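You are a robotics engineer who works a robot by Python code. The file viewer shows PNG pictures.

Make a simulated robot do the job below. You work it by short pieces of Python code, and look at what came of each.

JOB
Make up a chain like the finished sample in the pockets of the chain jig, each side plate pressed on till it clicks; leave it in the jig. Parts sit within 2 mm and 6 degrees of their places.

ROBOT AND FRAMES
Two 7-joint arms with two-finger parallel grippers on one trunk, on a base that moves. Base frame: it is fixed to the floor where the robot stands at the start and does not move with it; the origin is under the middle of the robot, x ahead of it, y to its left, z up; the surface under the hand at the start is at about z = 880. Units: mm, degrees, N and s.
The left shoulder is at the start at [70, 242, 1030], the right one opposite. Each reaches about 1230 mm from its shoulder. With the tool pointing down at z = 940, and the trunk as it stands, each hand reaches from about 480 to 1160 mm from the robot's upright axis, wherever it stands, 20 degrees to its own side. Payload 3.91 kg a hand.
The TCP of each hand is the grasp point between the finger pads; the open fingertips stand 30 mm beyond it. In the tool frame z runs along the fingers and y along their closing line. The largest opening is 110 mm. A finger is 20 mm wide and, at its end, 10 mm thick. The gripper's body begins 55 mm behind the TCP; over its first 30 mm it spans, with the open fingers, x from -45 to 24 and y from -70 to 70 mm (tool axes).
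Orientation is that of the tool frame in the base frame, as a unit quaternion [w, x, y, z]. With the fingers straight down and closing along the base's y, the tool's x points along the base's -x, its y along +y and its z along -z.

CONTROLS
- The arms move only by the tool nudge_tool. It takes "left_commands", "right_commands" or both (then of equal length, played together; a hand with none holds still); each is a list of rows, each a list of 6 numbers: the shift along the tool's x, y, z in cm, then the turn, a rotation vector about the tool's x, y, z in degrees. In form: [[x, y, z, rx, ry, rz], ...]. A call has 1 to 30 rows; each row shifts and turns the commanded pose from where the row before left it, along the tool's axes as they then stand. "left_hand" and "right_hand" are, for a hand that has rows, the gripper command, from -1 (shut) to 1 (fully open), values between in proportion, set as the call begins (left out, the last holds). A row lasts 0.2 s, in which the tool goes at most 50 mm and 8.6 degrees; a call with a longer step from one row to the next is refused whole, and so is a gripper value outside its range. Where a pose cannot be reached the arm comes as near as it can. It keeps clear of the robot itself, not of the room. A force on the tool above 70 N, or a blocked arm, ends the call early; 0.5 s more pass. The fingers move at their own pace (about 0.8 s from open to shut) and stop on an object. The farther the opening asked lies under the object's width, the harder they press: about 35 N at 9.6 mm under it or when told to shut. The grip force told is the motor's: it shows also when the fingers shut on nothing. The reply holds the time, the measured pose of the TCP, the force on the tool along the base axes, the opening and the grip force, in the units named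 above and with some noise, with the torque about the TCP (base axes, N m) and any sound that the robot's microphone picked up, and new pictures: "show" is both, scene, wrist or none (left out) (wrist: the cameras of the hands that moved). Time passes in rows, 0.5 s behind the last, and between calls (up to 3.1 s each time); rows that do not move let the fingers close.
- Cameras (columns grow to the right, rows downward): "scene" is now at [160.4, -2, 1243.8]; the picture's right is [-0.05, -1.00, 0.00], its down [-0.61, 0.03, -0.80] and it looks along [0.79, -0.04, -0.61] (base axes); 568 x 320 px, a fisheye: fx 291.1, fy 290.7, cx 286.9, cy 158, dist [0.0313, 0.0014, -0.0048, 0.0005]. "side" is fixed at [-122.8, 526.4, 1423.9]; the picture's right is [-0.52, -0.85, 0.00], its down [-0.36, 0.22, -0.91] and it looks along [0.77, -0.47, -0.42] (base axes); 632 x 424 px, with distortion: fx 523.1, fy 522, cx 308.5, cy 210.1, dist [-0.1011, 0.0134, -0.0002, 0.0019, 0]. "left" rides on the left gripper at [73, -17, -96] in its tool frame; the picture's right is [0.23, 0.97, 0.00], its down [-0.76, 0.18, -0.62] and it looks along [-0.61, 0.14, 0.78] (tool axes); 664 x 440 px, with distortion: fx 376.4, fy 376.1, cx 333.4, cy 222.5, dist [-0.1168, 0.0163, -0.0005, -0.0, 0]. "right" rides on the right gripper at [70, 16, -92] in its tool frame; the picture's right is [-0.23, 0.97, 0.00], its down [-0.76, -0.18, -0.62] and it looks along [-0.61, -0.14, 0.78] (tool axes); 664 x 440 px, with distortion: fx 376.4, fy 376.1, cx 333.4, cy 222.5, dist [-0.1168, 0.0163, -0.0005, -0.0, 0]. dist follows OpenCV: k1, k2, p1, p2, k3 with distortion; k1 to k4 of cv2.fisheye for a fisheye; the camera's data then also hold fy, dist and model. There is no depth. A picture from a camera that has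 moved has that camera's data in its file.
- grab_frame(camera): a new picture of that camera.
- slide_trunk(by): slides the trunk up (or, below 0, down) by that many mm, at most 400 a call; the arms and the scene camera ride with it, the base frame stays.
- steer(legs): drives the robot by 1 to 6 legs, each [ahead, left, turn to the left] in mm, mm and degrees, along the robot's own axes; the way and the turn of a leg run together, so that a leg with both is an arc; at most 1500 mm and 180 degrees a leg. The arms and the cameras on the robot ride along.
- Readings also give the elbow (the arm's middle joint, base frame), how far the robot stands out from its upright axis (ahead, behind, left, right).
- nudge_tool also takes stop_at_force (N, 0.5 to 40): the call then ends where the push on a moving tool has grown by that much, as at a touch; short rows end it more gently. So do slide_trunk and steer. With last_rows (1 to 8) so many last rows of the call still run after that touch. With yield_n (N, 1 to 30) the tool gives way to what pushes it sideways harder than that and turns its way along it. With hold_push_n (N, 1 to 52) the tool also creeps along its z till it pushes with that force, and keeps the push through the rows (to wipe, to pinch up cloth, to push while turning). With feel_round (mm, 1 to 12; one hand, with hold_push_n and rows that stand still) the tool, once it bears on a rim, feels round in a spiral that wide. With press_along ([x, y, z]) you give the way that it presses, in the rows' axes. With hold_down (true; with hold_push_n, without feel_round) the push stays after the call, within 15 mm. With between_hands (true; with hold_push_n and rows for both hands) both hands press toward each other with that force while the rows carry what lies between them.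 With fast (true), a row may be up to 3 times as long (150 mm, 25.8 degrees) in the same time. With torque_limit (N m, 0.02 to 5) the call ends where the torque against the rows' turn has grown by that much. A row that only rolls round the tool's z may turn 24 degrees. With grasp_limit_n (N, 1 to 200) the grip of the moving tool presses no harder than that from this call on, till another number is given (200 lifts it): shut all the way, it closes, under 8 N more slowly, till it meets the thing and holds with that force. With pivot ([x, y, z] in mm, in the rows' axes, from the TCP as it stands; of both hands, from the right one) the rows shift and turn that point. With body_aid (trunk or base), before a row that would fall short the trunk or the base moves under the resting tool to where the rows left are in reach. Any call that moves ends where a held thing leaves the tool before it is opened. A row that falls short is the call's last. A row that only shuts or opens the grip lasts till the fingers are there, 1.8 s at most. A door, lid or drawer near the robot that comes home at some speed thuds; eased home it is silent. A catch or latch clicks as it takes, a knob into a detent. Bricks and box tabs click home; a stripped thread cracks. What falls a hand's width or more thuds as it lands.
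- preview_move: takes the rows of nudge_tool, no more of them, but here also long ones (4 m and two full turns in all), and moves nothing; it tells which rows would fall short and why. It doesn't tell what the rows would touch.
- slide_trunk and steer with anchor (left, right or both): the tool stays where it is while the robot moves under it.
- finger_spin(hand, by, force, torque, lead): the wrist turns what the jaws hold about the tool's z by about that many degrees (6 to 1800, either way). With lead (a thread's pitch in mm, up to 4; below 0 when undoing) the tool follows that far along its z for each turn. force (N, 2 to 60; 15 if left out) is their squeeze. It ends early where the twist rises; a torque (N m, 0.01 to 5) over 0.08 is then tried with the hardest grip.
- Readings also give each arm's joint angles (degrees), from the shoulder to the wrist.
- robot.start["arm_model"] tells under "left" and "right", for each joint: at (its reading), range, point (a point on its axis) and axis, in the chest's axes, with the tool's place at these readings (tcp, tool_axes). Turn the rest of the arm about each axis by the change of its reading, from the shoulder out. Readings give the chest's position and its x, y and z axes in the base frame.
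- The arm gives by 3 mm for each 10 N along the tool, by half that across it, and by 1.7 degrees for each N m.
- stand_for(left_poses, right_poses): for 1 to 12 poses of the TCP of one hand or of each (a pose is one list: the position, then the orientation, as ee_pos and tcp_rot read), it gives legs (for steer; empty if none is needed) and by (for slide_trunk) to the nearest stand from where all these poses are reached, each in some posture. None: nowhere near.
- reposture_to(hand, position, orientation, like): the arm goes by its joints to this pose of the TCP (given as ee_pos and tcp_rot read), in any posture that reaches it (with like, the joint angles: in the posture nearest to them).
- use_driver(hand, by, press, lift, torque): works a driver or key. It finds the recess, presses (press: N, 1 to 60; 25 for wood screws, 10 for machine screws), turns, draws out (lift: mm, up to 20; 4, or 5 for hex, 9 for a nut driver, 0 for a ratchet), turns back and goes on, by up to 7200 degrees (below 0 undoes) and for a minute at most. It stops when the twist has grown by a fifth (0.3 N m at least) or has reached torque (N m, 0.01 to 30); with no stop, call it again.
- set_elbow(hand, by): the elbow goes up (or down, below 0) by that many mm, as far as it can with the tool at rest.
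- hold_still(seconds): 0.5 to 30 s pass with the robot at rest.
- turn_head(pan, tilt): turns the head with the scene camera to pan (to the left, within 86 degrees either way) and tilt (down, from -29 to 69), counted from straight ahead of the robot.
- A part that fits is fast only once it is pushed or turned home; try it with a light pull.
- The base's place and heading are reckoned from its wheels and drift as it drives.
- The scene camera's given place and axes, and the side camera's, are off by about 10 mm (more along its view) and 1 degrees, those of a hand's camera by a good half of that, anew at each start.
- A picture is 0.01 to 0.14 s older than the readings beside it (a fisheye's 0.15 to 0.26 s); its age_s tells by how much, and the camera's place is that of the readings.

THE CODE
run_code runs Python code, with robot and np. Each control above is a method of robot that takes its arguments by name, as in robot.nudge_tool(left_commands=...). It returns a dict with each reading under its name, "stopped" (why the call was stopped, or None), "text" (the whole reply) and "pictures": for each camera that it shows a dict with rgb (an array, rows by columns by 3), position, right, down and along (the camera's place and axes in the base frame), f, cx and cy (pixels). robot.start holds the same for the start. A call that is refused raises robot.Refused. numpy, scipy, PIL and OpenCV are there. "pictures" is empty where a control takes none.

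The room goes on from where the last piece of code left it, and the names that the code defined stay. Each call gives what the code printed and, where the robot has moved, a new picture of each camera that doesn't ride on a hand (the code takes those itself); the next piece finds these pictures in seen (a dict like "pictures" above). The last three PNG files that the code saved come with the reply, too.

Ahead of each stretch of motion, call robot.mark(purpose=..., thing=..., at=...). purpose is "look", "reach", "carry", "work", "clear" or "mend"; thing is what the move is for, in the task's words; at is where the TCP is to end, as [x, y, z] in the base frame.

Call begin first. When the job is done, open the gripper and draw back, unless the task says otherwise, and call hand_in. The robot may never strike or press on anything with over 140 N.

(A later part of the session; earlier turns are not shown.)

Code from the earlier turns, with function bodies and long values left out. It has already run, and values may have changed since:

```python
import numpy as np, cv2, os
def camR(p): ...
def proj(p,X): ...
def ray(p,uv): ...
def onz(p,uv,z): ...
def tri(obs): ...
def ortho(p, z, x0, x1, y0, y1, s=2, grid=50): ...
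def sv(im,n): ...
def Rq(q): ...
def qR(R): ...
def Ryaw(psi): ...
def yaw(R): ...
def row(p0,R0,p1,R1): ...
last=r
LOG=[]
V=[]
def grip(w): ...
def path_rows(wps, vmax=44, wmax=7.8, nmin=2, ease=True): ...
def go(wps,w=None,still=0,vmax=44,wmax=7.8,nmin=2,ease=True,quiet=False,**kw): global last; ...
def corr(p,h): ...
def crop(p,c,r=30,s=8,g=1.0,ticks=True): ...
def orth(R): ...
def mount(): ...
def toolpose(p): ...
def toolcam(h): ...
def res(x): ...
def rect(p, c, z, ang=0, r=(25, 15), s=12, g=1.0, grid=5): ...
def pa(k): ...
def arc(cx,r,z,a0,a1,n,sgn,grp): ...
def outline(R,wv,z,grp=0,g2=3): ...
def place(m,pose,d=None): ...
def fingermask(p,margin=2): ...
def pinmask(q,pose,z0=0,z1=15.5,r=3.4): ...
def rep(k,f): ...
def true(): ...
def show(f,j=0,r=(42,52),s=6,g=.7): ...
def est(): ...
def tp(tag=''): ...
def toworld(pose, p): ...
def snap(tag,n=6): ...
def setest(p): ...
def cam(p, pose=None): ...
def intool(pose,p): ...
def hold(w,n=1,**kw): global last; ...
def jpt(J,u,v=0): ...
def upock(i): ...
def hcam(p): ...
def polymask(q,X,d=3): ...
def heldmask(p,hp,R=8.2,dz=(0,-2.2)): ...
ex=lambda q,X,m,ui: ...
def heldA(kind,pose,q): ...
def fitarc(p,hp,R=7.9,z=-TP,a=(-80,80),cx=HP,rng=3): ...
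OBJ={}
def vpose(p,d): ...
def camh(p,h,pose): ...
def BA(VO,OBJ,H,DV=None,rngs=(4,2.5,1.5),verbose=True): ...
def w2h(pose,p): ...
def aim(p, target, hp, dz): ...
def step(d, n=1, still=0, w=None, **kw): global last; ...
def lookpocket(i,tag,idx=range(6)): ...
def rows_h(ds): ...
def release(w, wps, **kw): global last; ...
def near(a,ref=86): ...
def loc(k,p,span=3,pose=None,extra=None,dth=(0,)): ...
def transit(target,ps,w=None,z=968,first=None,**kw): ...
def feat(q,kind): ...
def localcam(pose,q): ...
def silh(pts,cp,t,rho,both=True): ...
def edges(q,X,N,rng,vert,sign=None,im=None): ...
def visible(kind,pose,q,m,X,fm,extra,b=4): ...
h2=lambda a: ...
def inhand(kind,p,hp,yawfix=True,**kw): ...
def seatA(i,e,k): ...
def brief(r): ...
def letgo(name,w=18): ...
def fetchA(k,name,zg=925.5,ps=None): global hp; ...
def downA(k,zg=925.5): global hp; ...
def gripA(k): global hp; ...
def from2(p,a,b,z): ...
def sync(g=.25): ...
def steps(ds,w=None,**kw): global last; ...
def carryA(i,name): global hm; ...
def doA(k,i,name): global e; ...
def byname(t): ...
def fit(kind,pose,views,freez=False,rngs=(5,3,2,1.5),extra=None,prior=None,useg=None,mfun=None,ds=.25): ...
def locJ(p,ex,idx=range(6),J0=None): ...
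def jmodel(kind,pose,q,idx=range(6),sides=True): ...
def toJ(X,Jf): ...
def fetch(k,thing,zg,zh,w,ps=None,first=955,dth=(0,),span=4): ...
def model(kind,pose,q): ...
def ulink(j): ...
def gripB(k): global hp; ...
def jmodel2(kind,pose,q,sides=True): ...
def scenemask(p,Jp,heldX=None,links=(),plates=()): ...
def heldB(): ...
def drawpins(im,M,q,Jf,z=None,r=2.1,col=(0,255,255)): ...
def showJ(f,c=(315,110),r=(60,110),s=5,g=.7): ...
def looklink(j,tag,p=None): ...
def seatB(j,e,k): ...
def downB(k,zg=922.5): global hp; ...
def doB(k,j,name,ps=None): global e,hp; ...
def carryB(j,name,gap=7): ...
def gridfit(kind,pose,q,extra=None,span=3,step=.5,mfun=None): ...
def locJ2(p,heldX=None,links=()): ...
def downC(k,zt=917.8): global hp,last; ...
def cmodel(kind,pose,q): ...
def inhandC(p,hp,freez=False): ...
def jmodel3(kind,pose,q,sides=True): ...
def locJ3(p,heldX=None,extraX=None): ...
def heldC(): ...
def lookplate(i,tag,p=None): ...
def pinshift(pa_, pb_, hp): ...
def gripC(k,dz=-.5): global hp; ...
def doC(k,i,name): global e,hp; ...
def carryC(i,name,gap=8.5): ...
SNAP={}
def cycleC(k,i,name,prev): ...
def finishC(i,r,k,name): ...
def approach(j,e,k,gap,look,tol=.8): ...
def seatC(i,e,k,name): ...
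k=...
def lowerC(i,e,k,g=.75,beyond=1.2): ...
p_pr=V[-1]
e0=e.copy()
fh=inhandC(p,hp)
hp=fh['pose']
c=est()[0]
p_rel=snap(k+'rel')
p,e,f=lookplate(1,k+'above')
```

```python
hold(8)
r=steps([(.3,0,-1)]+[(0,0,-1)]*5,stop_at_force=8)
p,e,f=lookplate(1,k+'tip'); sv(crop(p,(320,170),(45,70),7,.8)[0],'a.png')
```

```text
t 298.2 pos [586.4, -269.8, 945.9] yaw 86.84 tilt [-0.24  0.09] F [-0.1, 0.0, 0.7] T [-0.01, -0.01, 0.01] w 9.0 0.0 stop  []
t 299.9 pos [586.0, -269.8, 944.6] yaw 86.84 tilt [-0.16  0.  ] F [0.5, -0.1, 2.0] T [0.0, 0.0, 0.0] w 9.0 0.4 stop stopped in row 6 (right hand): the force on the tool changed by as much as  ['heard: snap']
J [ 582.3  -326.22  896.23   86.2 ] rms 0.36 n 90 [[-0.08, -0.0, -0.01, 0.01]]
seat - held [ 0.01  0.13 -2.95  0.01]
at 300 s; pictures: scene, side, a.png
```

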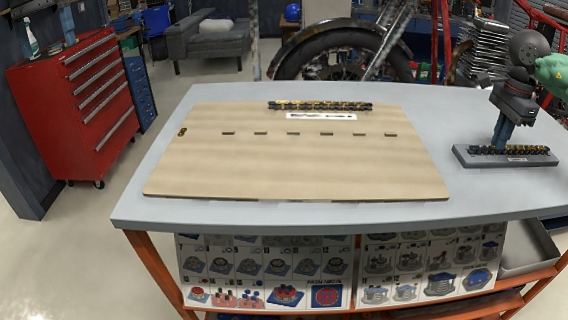

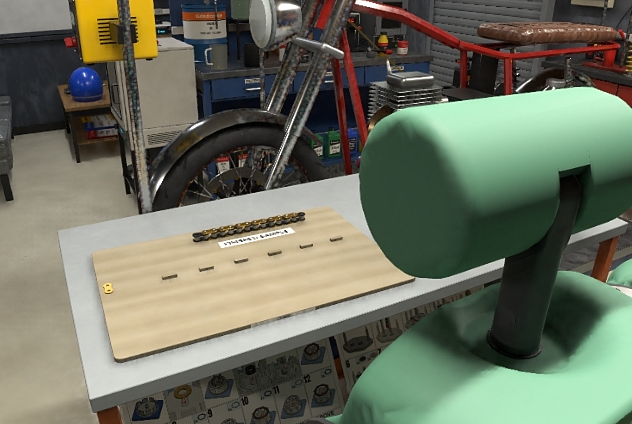

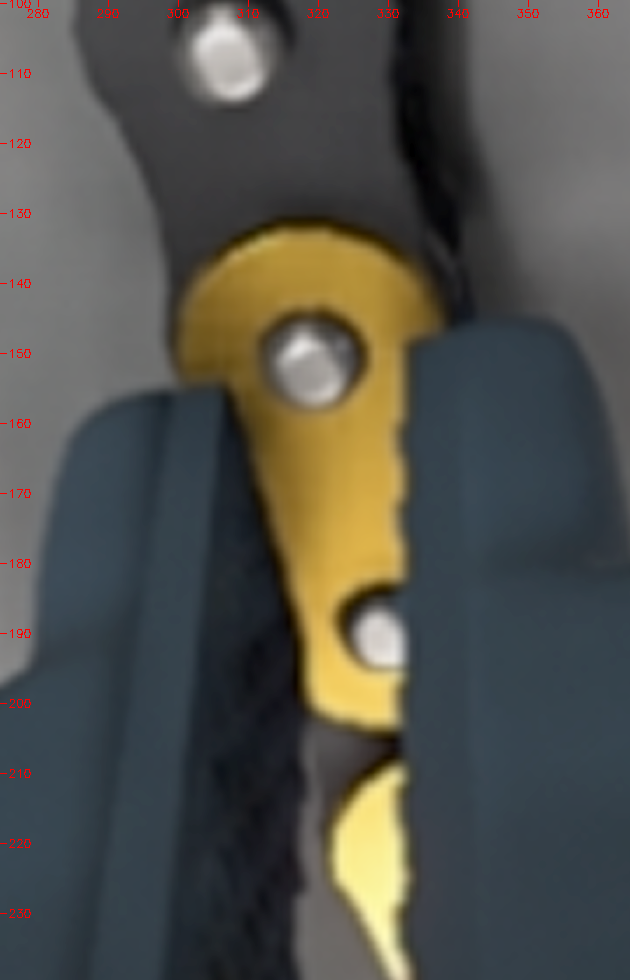

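```python
steps([(0,0,0),(0,0,-1),(0,0,-1),(0,0,0)],w=21)
p,e,f=lookplate(1,k+'regrip0')
hold(0); p_g,e0,f=lookplate(1,k+'regrip')
steps([(0,0,.7),(0,0,.5),(0,0,0),(0,0,0)])
p,e,f=lookplate(1,k+'pull'); print('rise',e0[2]-e[2],pinshift(p_g,p,hp).tolist())
sv(np.hstack([crop(p_g,(320,150),(45,70),7,.8)[0],crop(p,(320,150),(45,70),7,.8)[0]]),'a.png')
```

```text
t 301.2 pos [586.1, -270.9, 942.5] yaw 86.84 tilt [-0.4   0.25] F [-0.1, -0.7, -0.2] T [0.01, 0.0, -0.01] w 20.7 0.1 stop  []
J [ 582.09 -327.16  897.07   86.34] rms 0.39 n 96 [[-0.12, 0.0, -0.0, 0.03]]
seat - held [-0.02  0.08 -0.58  0.14]
t 301.8 pos [584.9, -268.7, 942.5] yaw 86.76 tilt [0.17 0.16] F [-0.3, 0.7, 1.5] T [0.05, -0.05, -0.01] w 15.2 35.5 stop  []
J [ 581.97 -326.34  896.67   86.23] rms 0.41 n 96 [[-0.14, -0.0, -0.01, 0.01]]
seat - held [-0.65  0.02 -0.73  0.08]
t 302.7 pos [584.9, -269.2, 942.6] yaw 86.76 tilt [0.   0.16] F [-0.1, 0.2, -1.5] T [-0.01, 0.01, 0.02] w 15.2 34.8 stop  []
J [ 581.93 -326.32  896.66   86.21] rms 0.42 n 97 [[-0.15, -0.0, -0.02, 0.02]]
seat - held [-0.17  0.04 -0.9   0.07]
rise 0.17132247722337368 [[-0.02, -0.01], [-0.03, 0.06]]
at 303 s; pictures: scene, side, a.png
```

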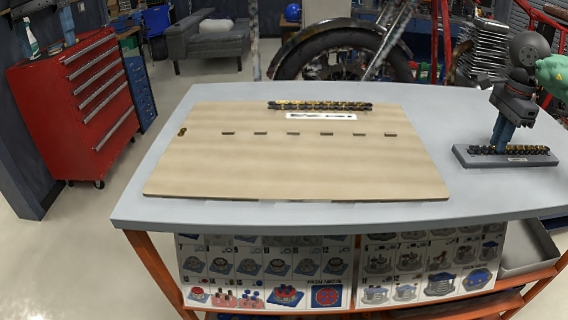

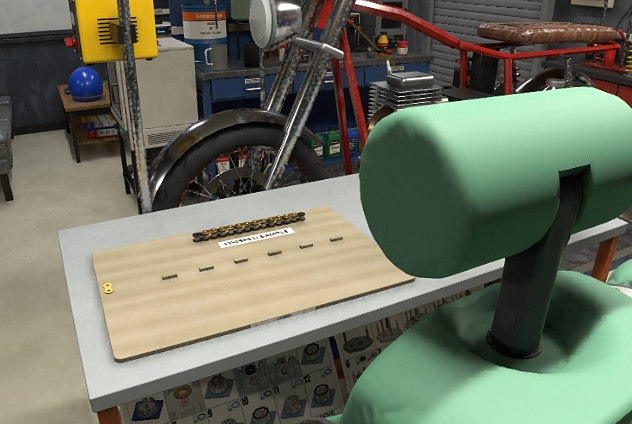

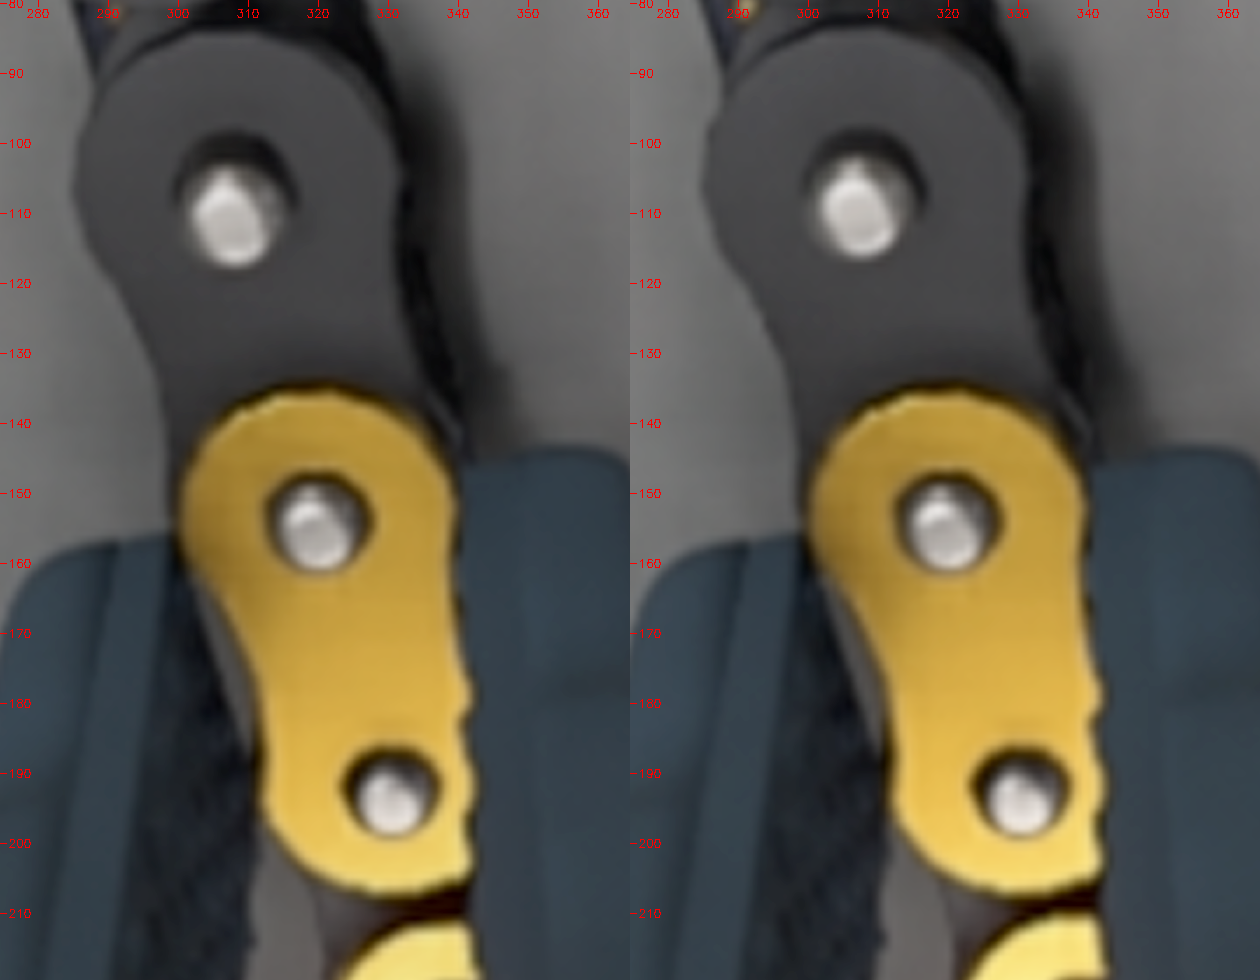

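```python
steps([(0,0,.9),(0,0,0),(0,0,0)])
p,e,f=lookplate(1,k+'pull'); rise=e0[2]-e[2]; print('rise',rise,pinshift(p_g,p,hp).tolist())
sv(np.hstack([crop(p_g,(320,160),(45,80),7,.8)[0],crop(p,(320,160),(45,80),7,.8)[0]]),'a.png')
```

```text
t 303.4 pos [584.1, -270.4, 944.3] yaw 86.76 tilt [0.   0.16] F [-0.2, -0.2, -1.7] T [0.06, -0.02, -0.05] w 15.2 35.1 stop  []
J [ 580.98 -327.02  897.04   86.25] rms 0.42 n 97 [[-0.13, 0.0, -0.02, 0.01]]
seat - held [-0.08  0.11 -1.95  0.06]
rise 1.2253913347729153 [[-0.0, 0.05], [-0.02, 0.06]]
at 303 s; pictures: scene, side, a.png
```

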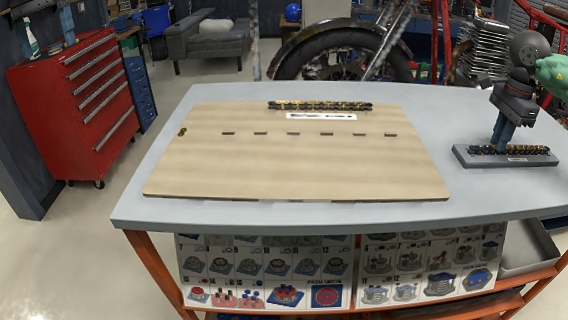

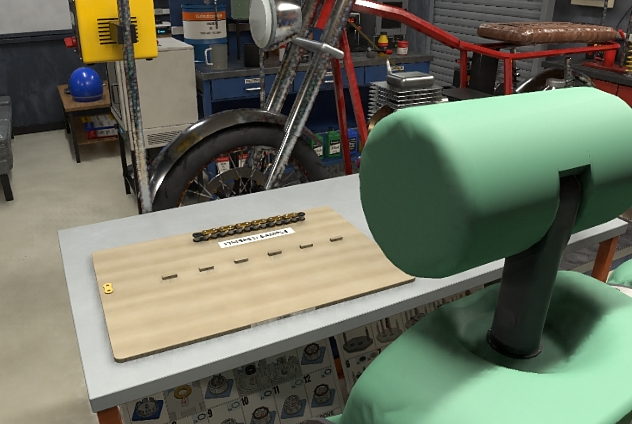

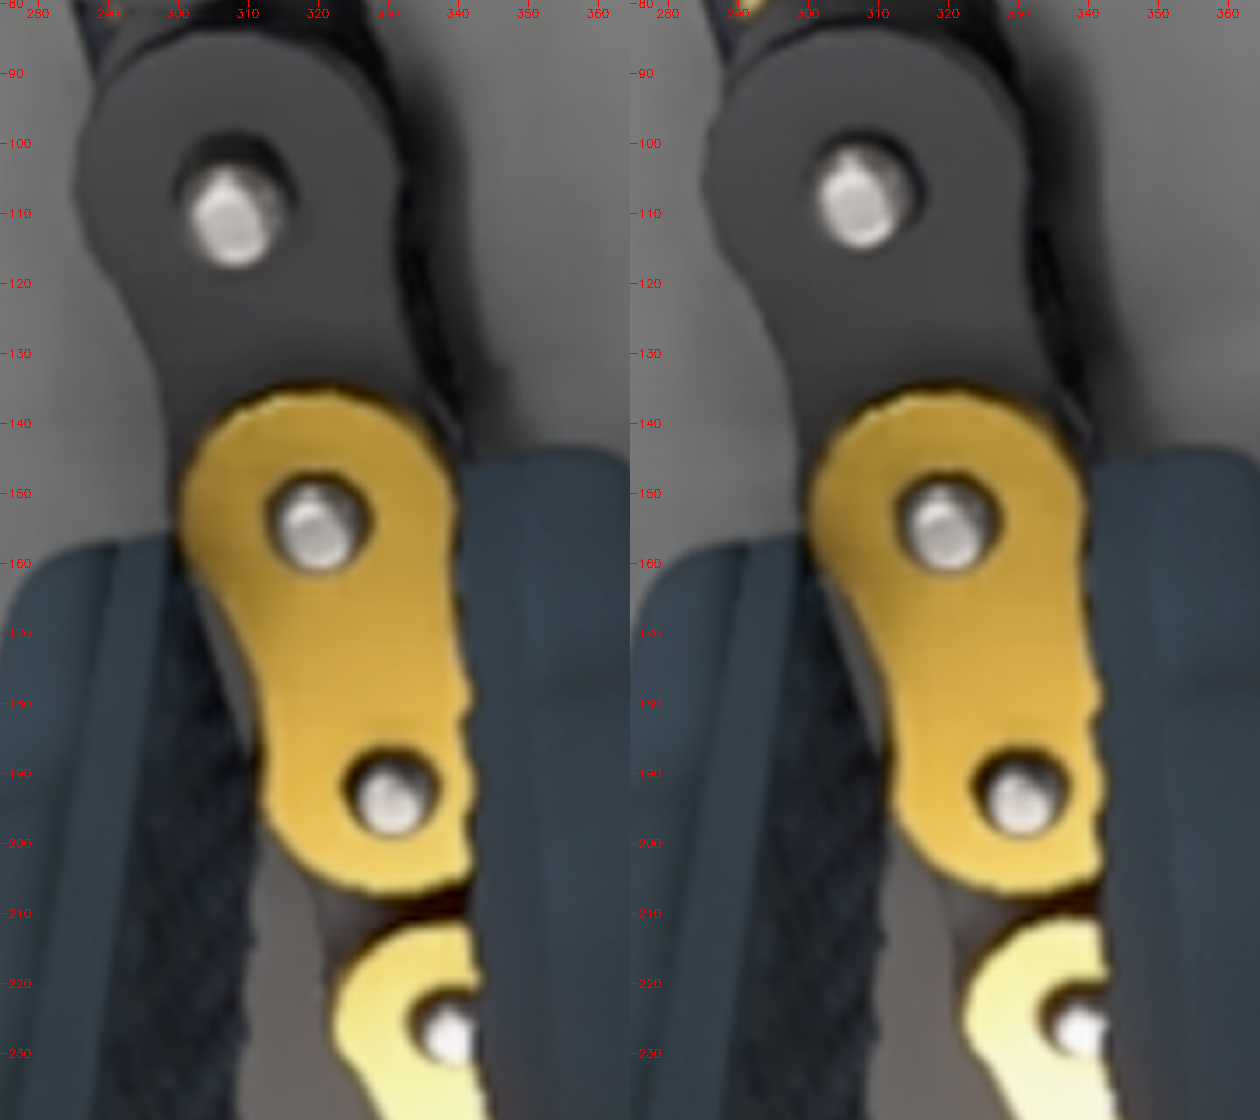

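```python
print(onz(cam(byname('A5hover')),[h2(a) for a in ((380,62),(500,36),(620,10))],888.5).round(1))
steps([(0,0,-1.2),(0,0,-.9),(0,0,0)])
p,e,f=lookplate(1,k+'back')
if e[2]>-1.15:
    pr=letgo('fifth side plate, clicked on',25); sv(crop(pr,(320,170),(60,90),5,.7)[0],'c.png')
    k='C6'; f0=fetch(k,'sixth side plate',919.4,936,22,first=962,dth=(-4,0,4))
    sv(show(f0,0,(70,60),7,.6),'a.png')
```

```text
[[712.9 446.6 888.5]
 [738.5 444.8 888.5]
 [762.9 443.7 888.5]]
t 304.3 pos [584.1, -269.5, 941.9] yaw 86.76 tilt [0.17 0.16] F [0.8, -0.3, 0.5] T [0.05, -0.02, 0.0] w 15.2 34.7 stop  []
J [ 580.74 -326.    896.77   86.27] rms 0.39 n 97 [[-0.13, 0.0, -0.01, 0.01]]
seat - held [-0.25  0.12 -0.73  0.07]
t 305.0 pos [584.2, -269.4, 941.6] yaw 86.76 tilt [0.   0.16] F [0.6, -0.5, -0.4] T [0.0, -0.02, -0.01] w 25.2 0.1 stop  []
t 309.9 pos [731.3, 430.1, 936.1] yaw 174.27 tilt [ 0.22 -0.13] F [0.4, 0.0, -0.4] T [0.01, -0.01, 0.0] w 22.3 0.2 stop  []
 est [731.34 430.05 936.34] yaw 174.32 tilt [ 0.18 -0.05] err [-0.61 -0.7   0.34] 0.16
C6 [731.27 429.72 890.6   -5.96] rms 0.30 n 104 [[-0.03, 0.28, 0.06, 0.09]]
[  0.18   0.31 -45.74  -0.27]
at 310 s; pictures: scene, side, c.png, a.png
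```

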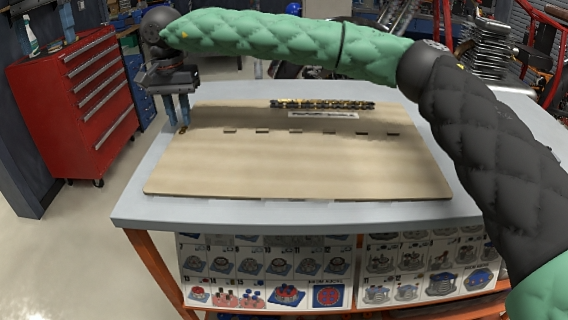

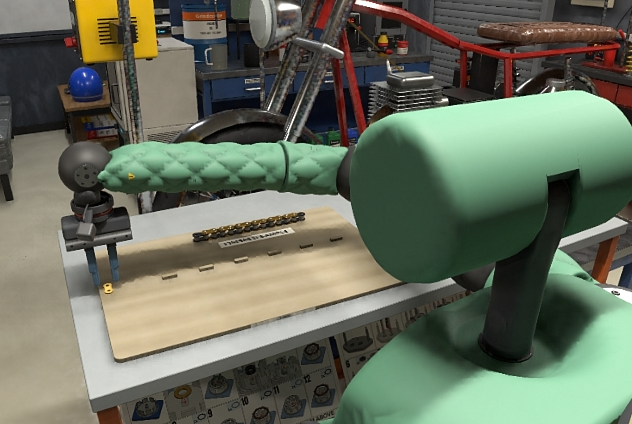

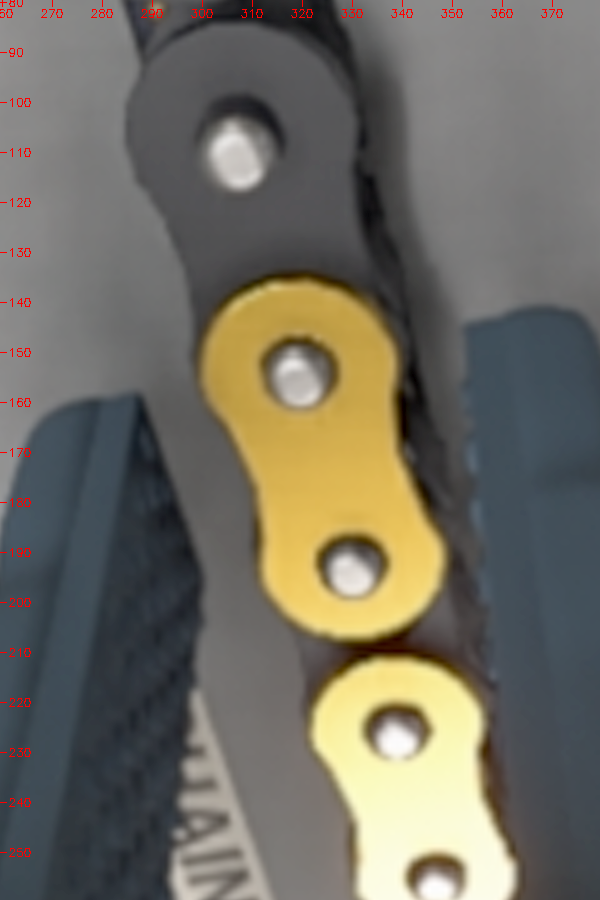

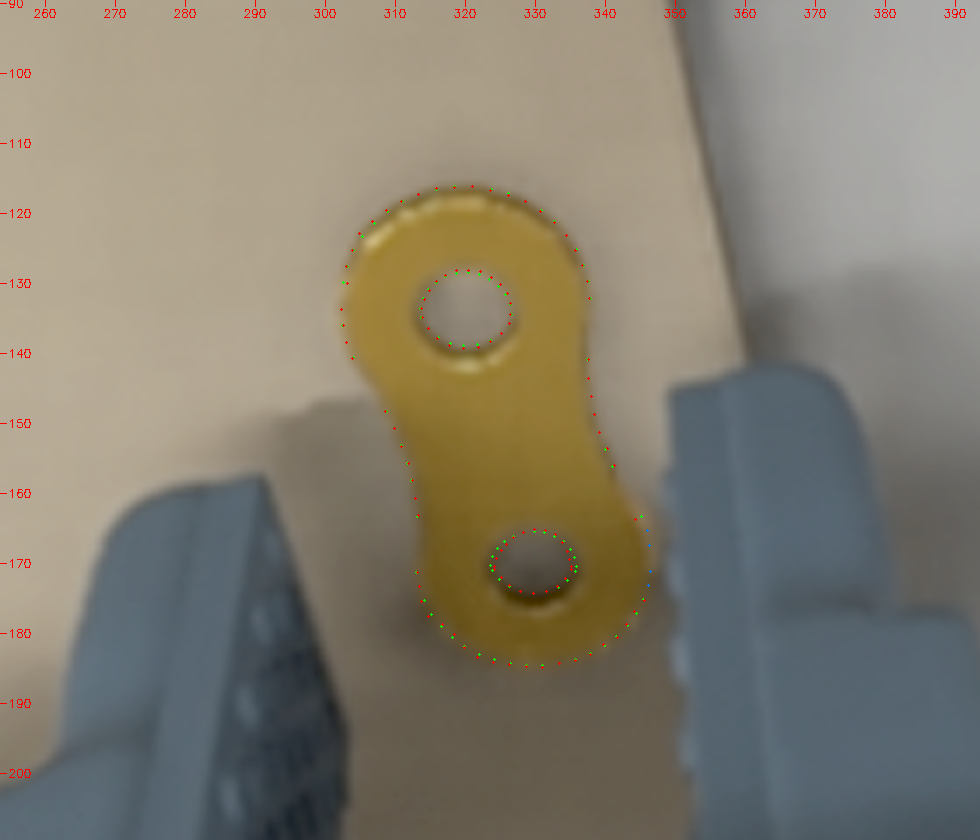

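```python
print(k, OBJ[k], tp())
```

```text
 est [731.34 430.05 936.34] yaw 174.32 tilt [ 0.18 -0.05] err [-0.61 -0.7   0.34] 0.16
C6 [731.26654061 429.719654   890.60000433  -5.95540957] (array([731.33924239, 430.04743293, 936.34183581]), array([[-0.9950817 ,  0.09900952,  0.00308615],
       [ 0.0990071 ,  0.99508629, -0.00092841],
       [-0.00316291, -0.0006183 , -0.99999481]]))
at 310 s; pictures: none, as the robot has not moved
```

```python
f=downC(k,918.6)
print(last['stopped'], last['right_contact_force'])
ok=abs(hp[0])<1.8 and abs(hp[1])<2 and abs(hp[3])<3 and last['stopped']
print(ok)
sv(show(f,0,(50,60),8,.6),'b.png')
```

```text
t 312.2 pos [732.0, 430.4, 919.1] yaw 174.27 tilt [ 0.11 -0.12] F [0.4, -0.2, -0.7] T [0.01, -0.01, 0.03] w 22.3 0.0 stop stopped in row 9 (right hand): the force on the tool changed by as much as  []
est z 918.87
C6 [732.08 431.01 890.6   -6.87] rms 0.49 n 102 [[0.09, 0.05, 0.05, 0.17]]
[ -0.38  -0.05 -28.27  -1.19]
stopped in row 9 (right hand): the force on the tool changed by as much as was asked; the commanded pose now lies on the row's line, as far along as the tool got [0.4, -0.2, -0.7]
stopped in row 9 (right hand): the force on the tool changed by as much as was asked; the commanded pose now lies on the row's line, as far along as the tool got
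at 312 s; pictures: scene, side, b.png
```

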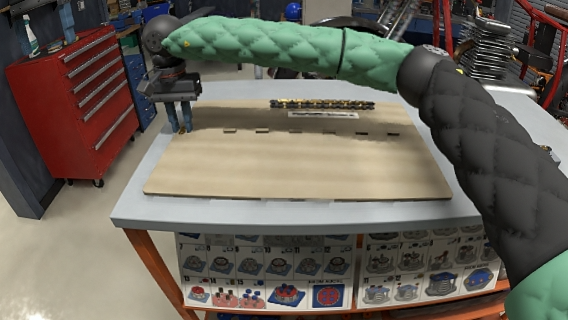

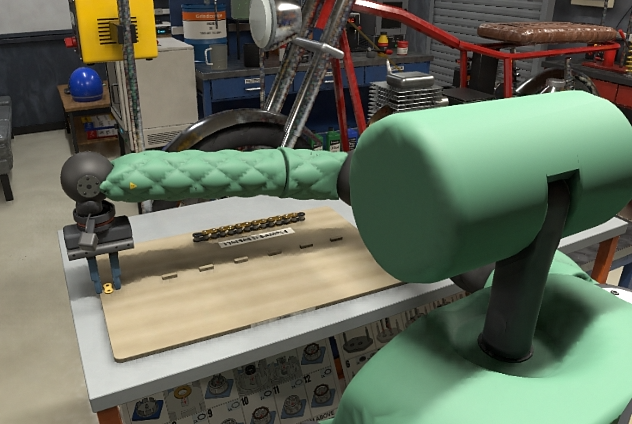

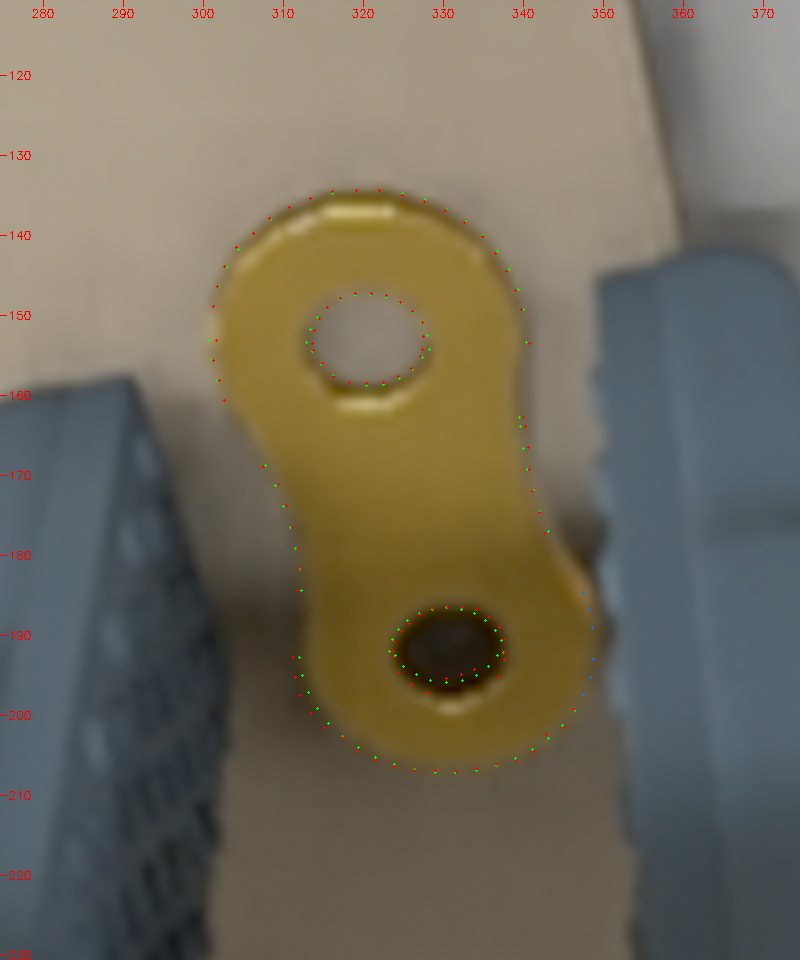

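```python
for kk in ['C1','C2','C3','C4','C5']:
    try: print(kk, V[kk+'down']['est'][0][2].round(2), V[kk+'grip']['est'][0][2].round(2))
    except Exception as ex: print(kk,ex)
fh=gripC(k,dz=0)
print(last['right_gripper_width'], hp.round(2))
sv(show(fh,0,(50,60),8,.6),'b.png')
```

```text
C1 list indices must be integers or slices, not str
C2 list indices must be integers or slices, not str
C3 list indices must be integers or slices, not str
C4 list indices must be integers or slices, not str
C5 list indices must be integers or slices, not str
t 313.2 pos [732.0, 430.3, 918.9] yaw 174.27 tilt [ 0.11 -0.12] F [1.2, -0.7, 1.7] T [-0.01, 0.01, 0.02] w 15.7 34.6 stop  []
est z 918.69
held [ -1.06   0.23 -28.85  -0.  ] rms 0.35 n 66 [[0.17, 0.1, 0.07, 0.03]]
15.7 [ -1.06   0.23 -28.85  -0.  ]
at 313 s; pictures: scene, side, b.png
```

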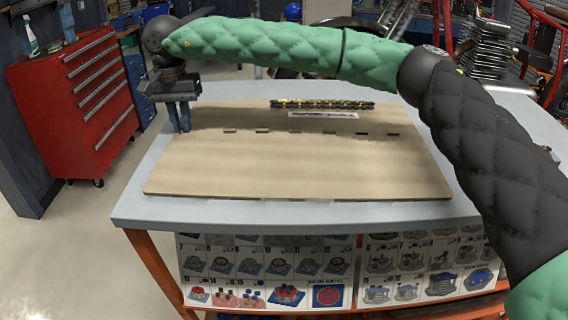

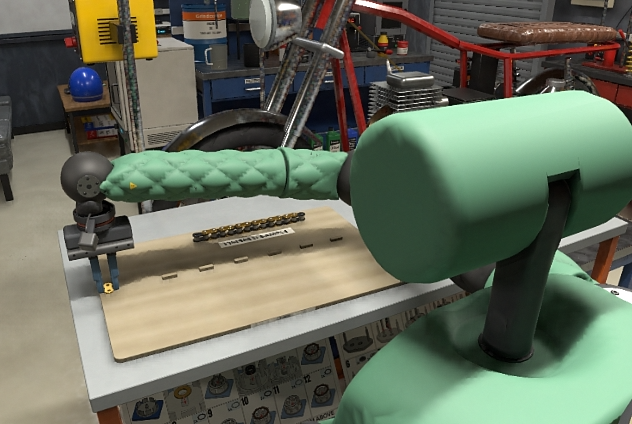

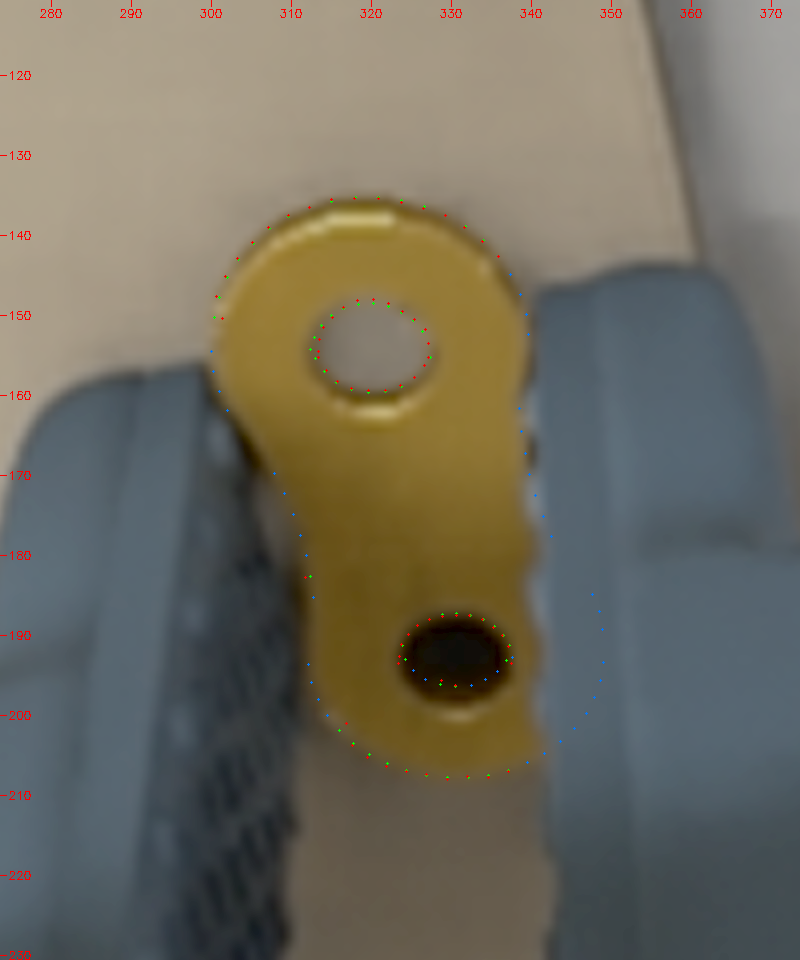

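```python
i=0; name='sixth'
carryC(i,name); p=snap(k+'hov'); h0=hp.copy(); h0[1]=.2; fh2=inhandC(p,h0); d=fh2['pose']-hp; hp=fh2['pose']
p,e,fj=lookplate(i,'',p)
sv(np.hstack([show(fh2,0,(35,70),5,.8),showJ(fj,(310,120),(90,110),4)[:700]]) if False else showJ(fj,(320,140),(130,130),4),'b.png')
sv(show(fh2,0,(50,70),7,.8),'a.png')
print(d.round(2),hp.round(2),fh2['rms'],e.round(2),fj['rms'])
```

```text
t 317.9 pos [587.6, -231.2, 955.1] yaw 86.27 tilt [0.09 0.24] F [0.5, 0.1, -0.5] T [0.01, -0.01, 0.02] w 15.7 35.0 stop  []
 est [ 588.51 -230.51  954.34] yaw 86.25 tilt [0.05 0.22] err [ 0.19 -0.51 -0.71] 0.01
held [ -1.04   0.32 -28.85  -0.05] rms 0.31 n 89 [[0.21, 0.13, 0.0, 0.09]]
J [ 582.42 -325.5   897.57   86.19] rms 0.16 n 70 [[-0.32, 0.0, -0.0, 0.0]]
seat - held [  0.95  -0.53 -12.02  -0.02]
[ 0.02  0.09  0.   -0.05] [ -1.04   0.32 -28.85  -0.05] 0.3117522367790756 [  0.95  -0.53 -12.02  -0.02] 0.16446619036443585
at 318 s; pictures: scene, side, b.png, a.png
```

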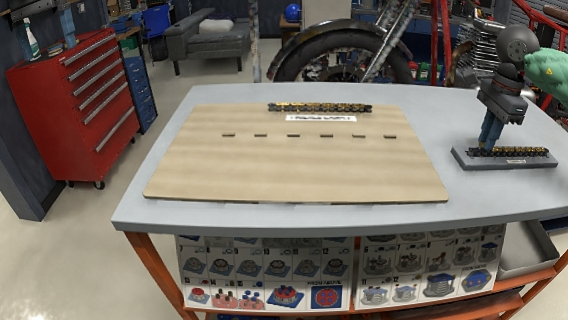

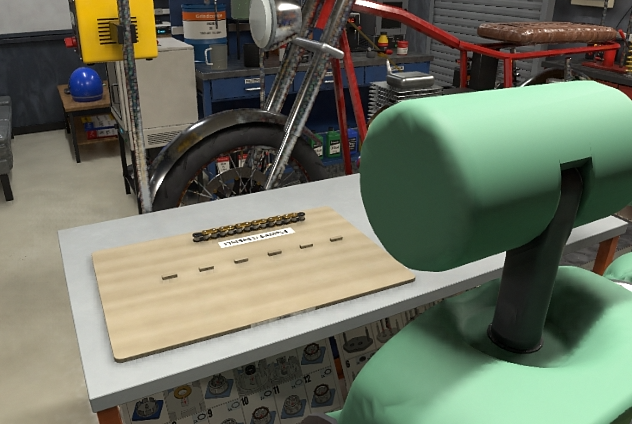

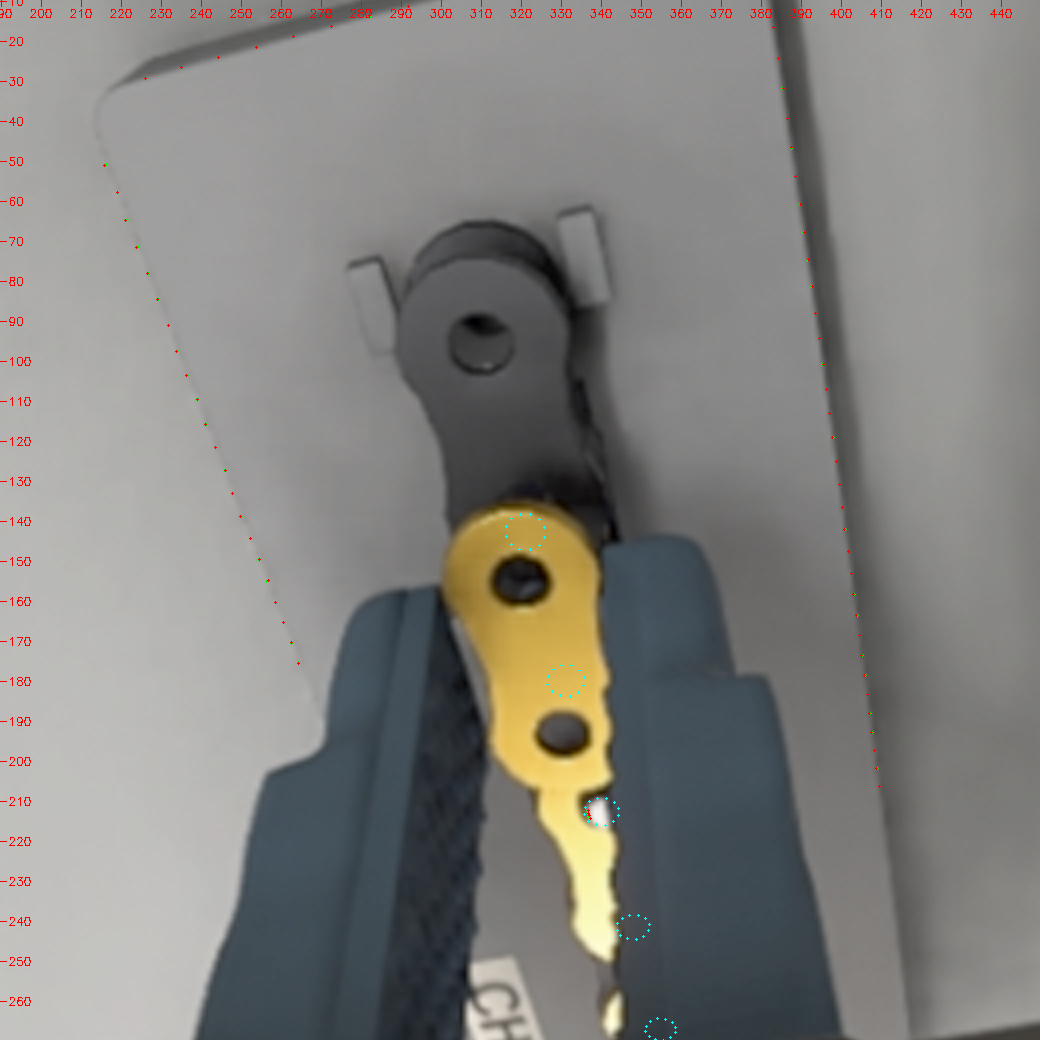

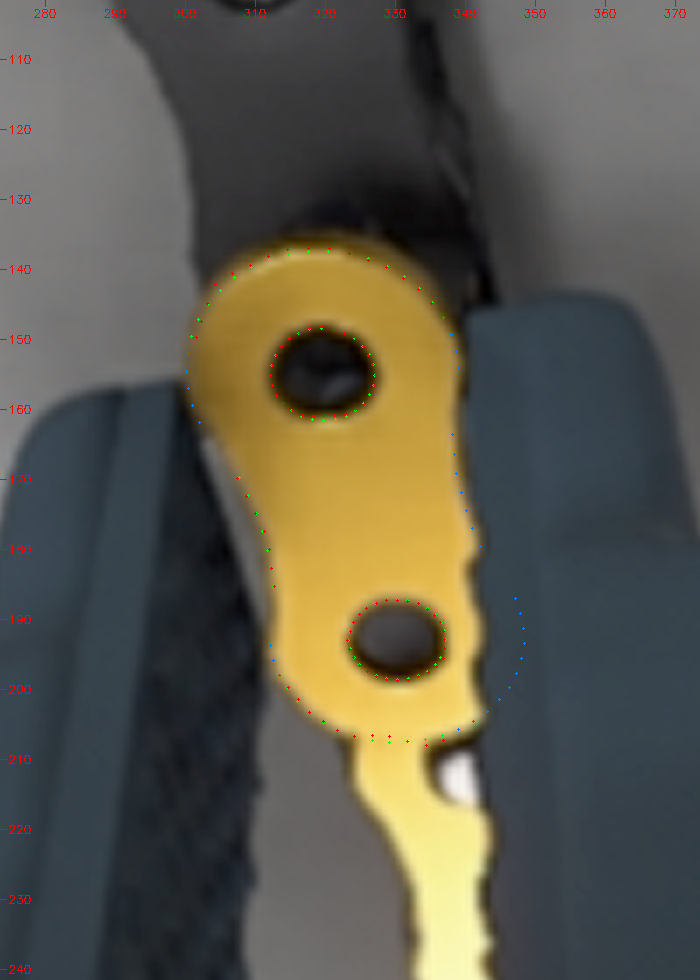

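```python
p,e,f=approach(0,e,k,6.3,lookplate)
sv(showJ(f,(320,140),(90,110),5),'a.png')
print(e.round(2))
```

```text
t 318.6 pos [588.2, -229.5, 948.5] yaw 86.27 tilt [0.09 0.24] F [-0.2, 0.3, -0.3] T [-0.02, -0.02, 0.04] w 15.7 35.0 stop  []
J [ 581.49 -326.28  896.89   86.21] rms 0.15 n 74 [[-0.37, 0.0, -0.0, 0.0]]
seat - held [-0.79  0.87 -6.38  0.01]
t 319.2 pos [587.4, -230.8, 947.5] yaw 86.27 tilt [0.09 0.24] F [0.0, -0.5, 0.1] T [0.03, -0.01, 0.01] w 15.7 35.0 stop  []
J [ 582.01 -326.95  896.84   86.25] rms 0.15 n 71 [[-0.3, -0.0, -0.0, 0.0]]
seat - held [-0.43 -0.83 -5.9   0.03]
[-0.43 -0.83 -5.9   0.03]
at 319 s; pictures: scene, side, a.png
```

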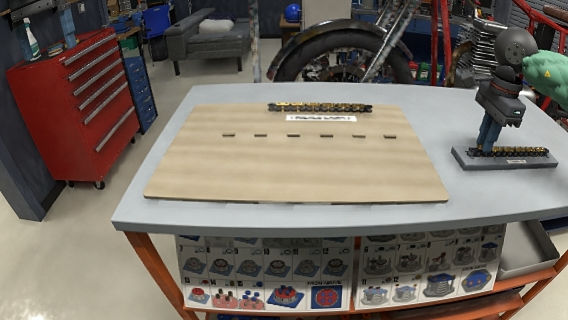

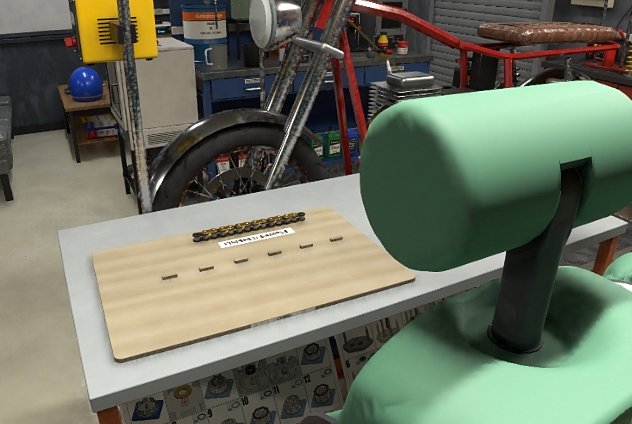

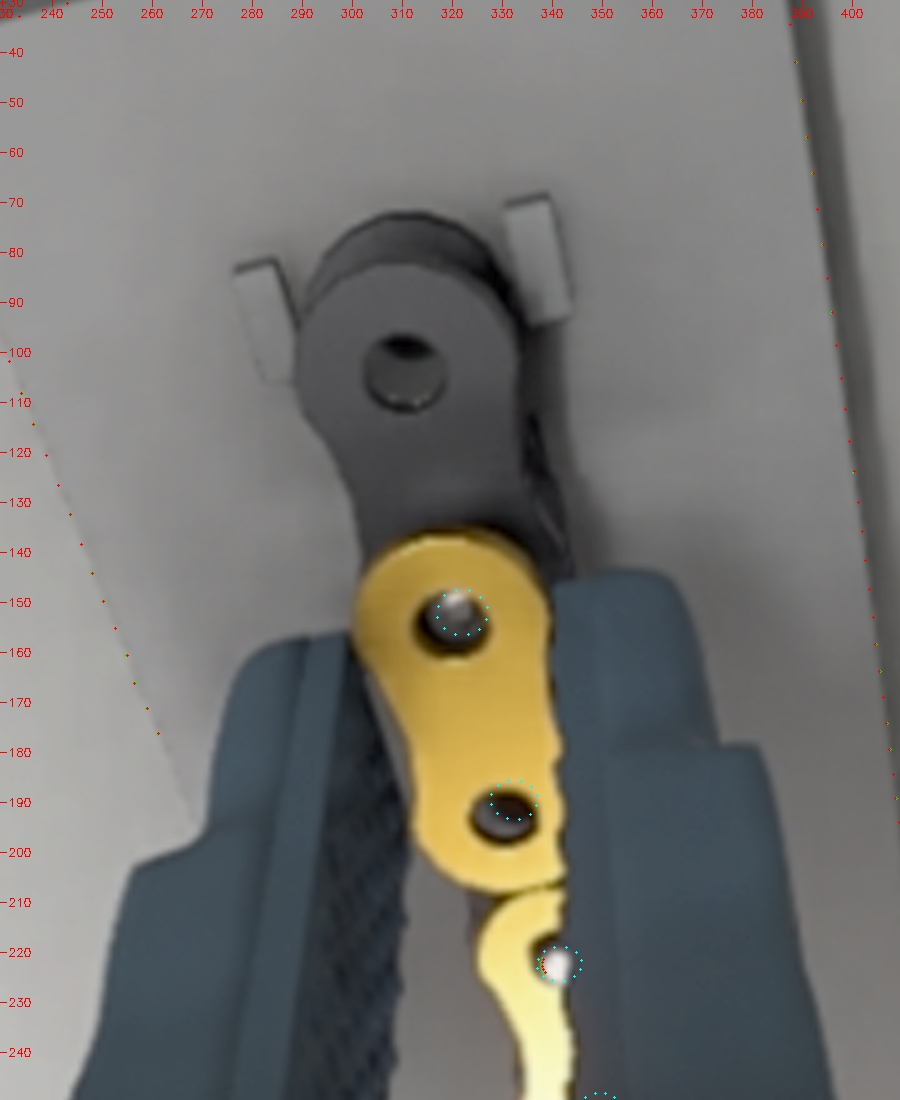

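```python
r,e=lowerC(0,e,k,.6,beyond=.8)
print(r['text'][:600]); print(e.round(2))
```

```text
t 321.6 pos [587.6, -230.7, 941.2] yaw 86.27 tilt [0.09 0.24] F [0.4, -0.4, 3.0] T [-0.04, -0.01, -0.01] w 15.7 34.7 stop  []
J [ 581.86 -326.02  895.96   86.23] rms 0.15 n 71 [[-0.35, 0.0, -0.0, 0.0]]
seat - held [ 0.24 -0.26 -0.73  0.03]
time_s: 321.6
left_ee_pos: [648.0, 645.5, 1176.9]
left_tcp_rot: [-0.002, 0.002, 1.0, 0.0]
left_contact_force: [0.2, -0.2, 0.0]
left_mean force: [-0.03, -0.11, -0.06]
left_wrist_torque: [0.0, -0.01, 0.0]
left_gripper_width: 109.9
left_gripper_force: 0.0
left_joint angles: [116.9, 65.6, -84.9, 105.8, 110.0, -114.6, 45.2]
left_elbow: [299.4, 940.4, 1151.7]
right_ee_pos: [587.6, -230.7, 941.2]
right_tcp_rot: [-0.001, 0.73, 0.684, 0.002]
right_contact_force: [0.4, -0.4, 3.0]
right_mean force: [-0.02, -0.17, 3.58]
right_wrist_torque: [-0.04, -0.01, -0.01]
right_gripper_width: 15.7
right_gripper_forc
[ 0.24 -0.26 -0.73  0.03]
at 322 s; pictures: scene, side, a.png
```

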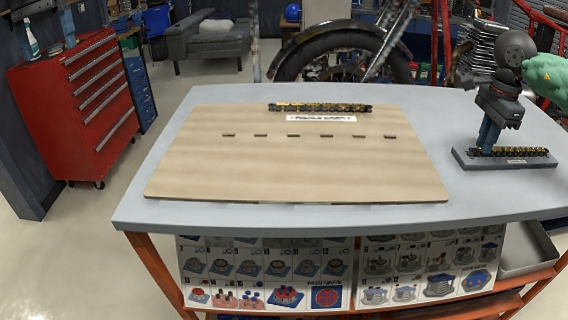

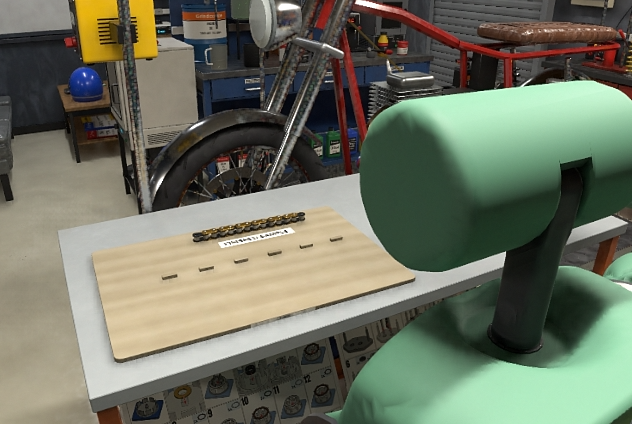

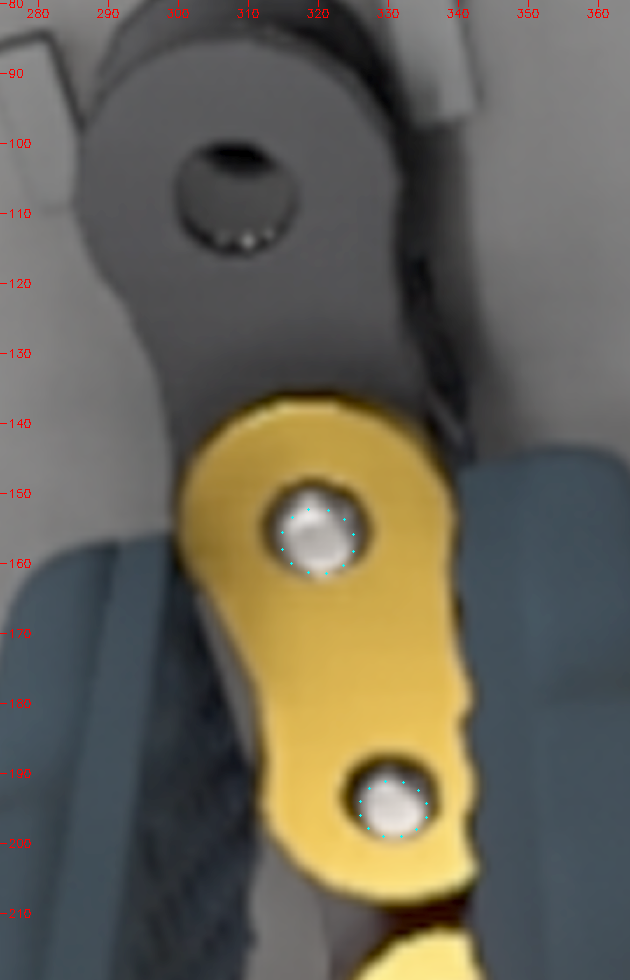

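```python
print(SNAP[0], [l for l in r['text'].split('\n') if 'heard' in l or 'sound' in l])
res=finishC(0,r,k,'sixth'); print(res, SNAP[0])
for rr in LOG[-5:]: print([l for l in rr['text'].split('\n') if 'heard' in l or 'right_mean' in l])
```

```text
[False] []
t 322.5 pos [587.3, -231.4, 941.6] yaw 86.19 tilt [0.17 0.16] F [-0.3, -1.0, 11.8] T [-0.02, -0.02, 0.01] w 15.7 34.9 stop  []
J [ 581.49 -326.56  897.     86.23] rms 0.13 n 71 [[-0.34, -0.0, -0.0, 0.0]]
seat - held [ 0.3  -0.3  -0.2   0.04]
no snap [False, False]
['right_mean force: [0.08, -0.26, -0.2]']
[]
[]
['right_mean force: [-0.02, -0.17, 3.58]']
['right_mean force: [-0.01, -0.55, 11.01]']
at 323 s; pictures: scene, side, a.png
```

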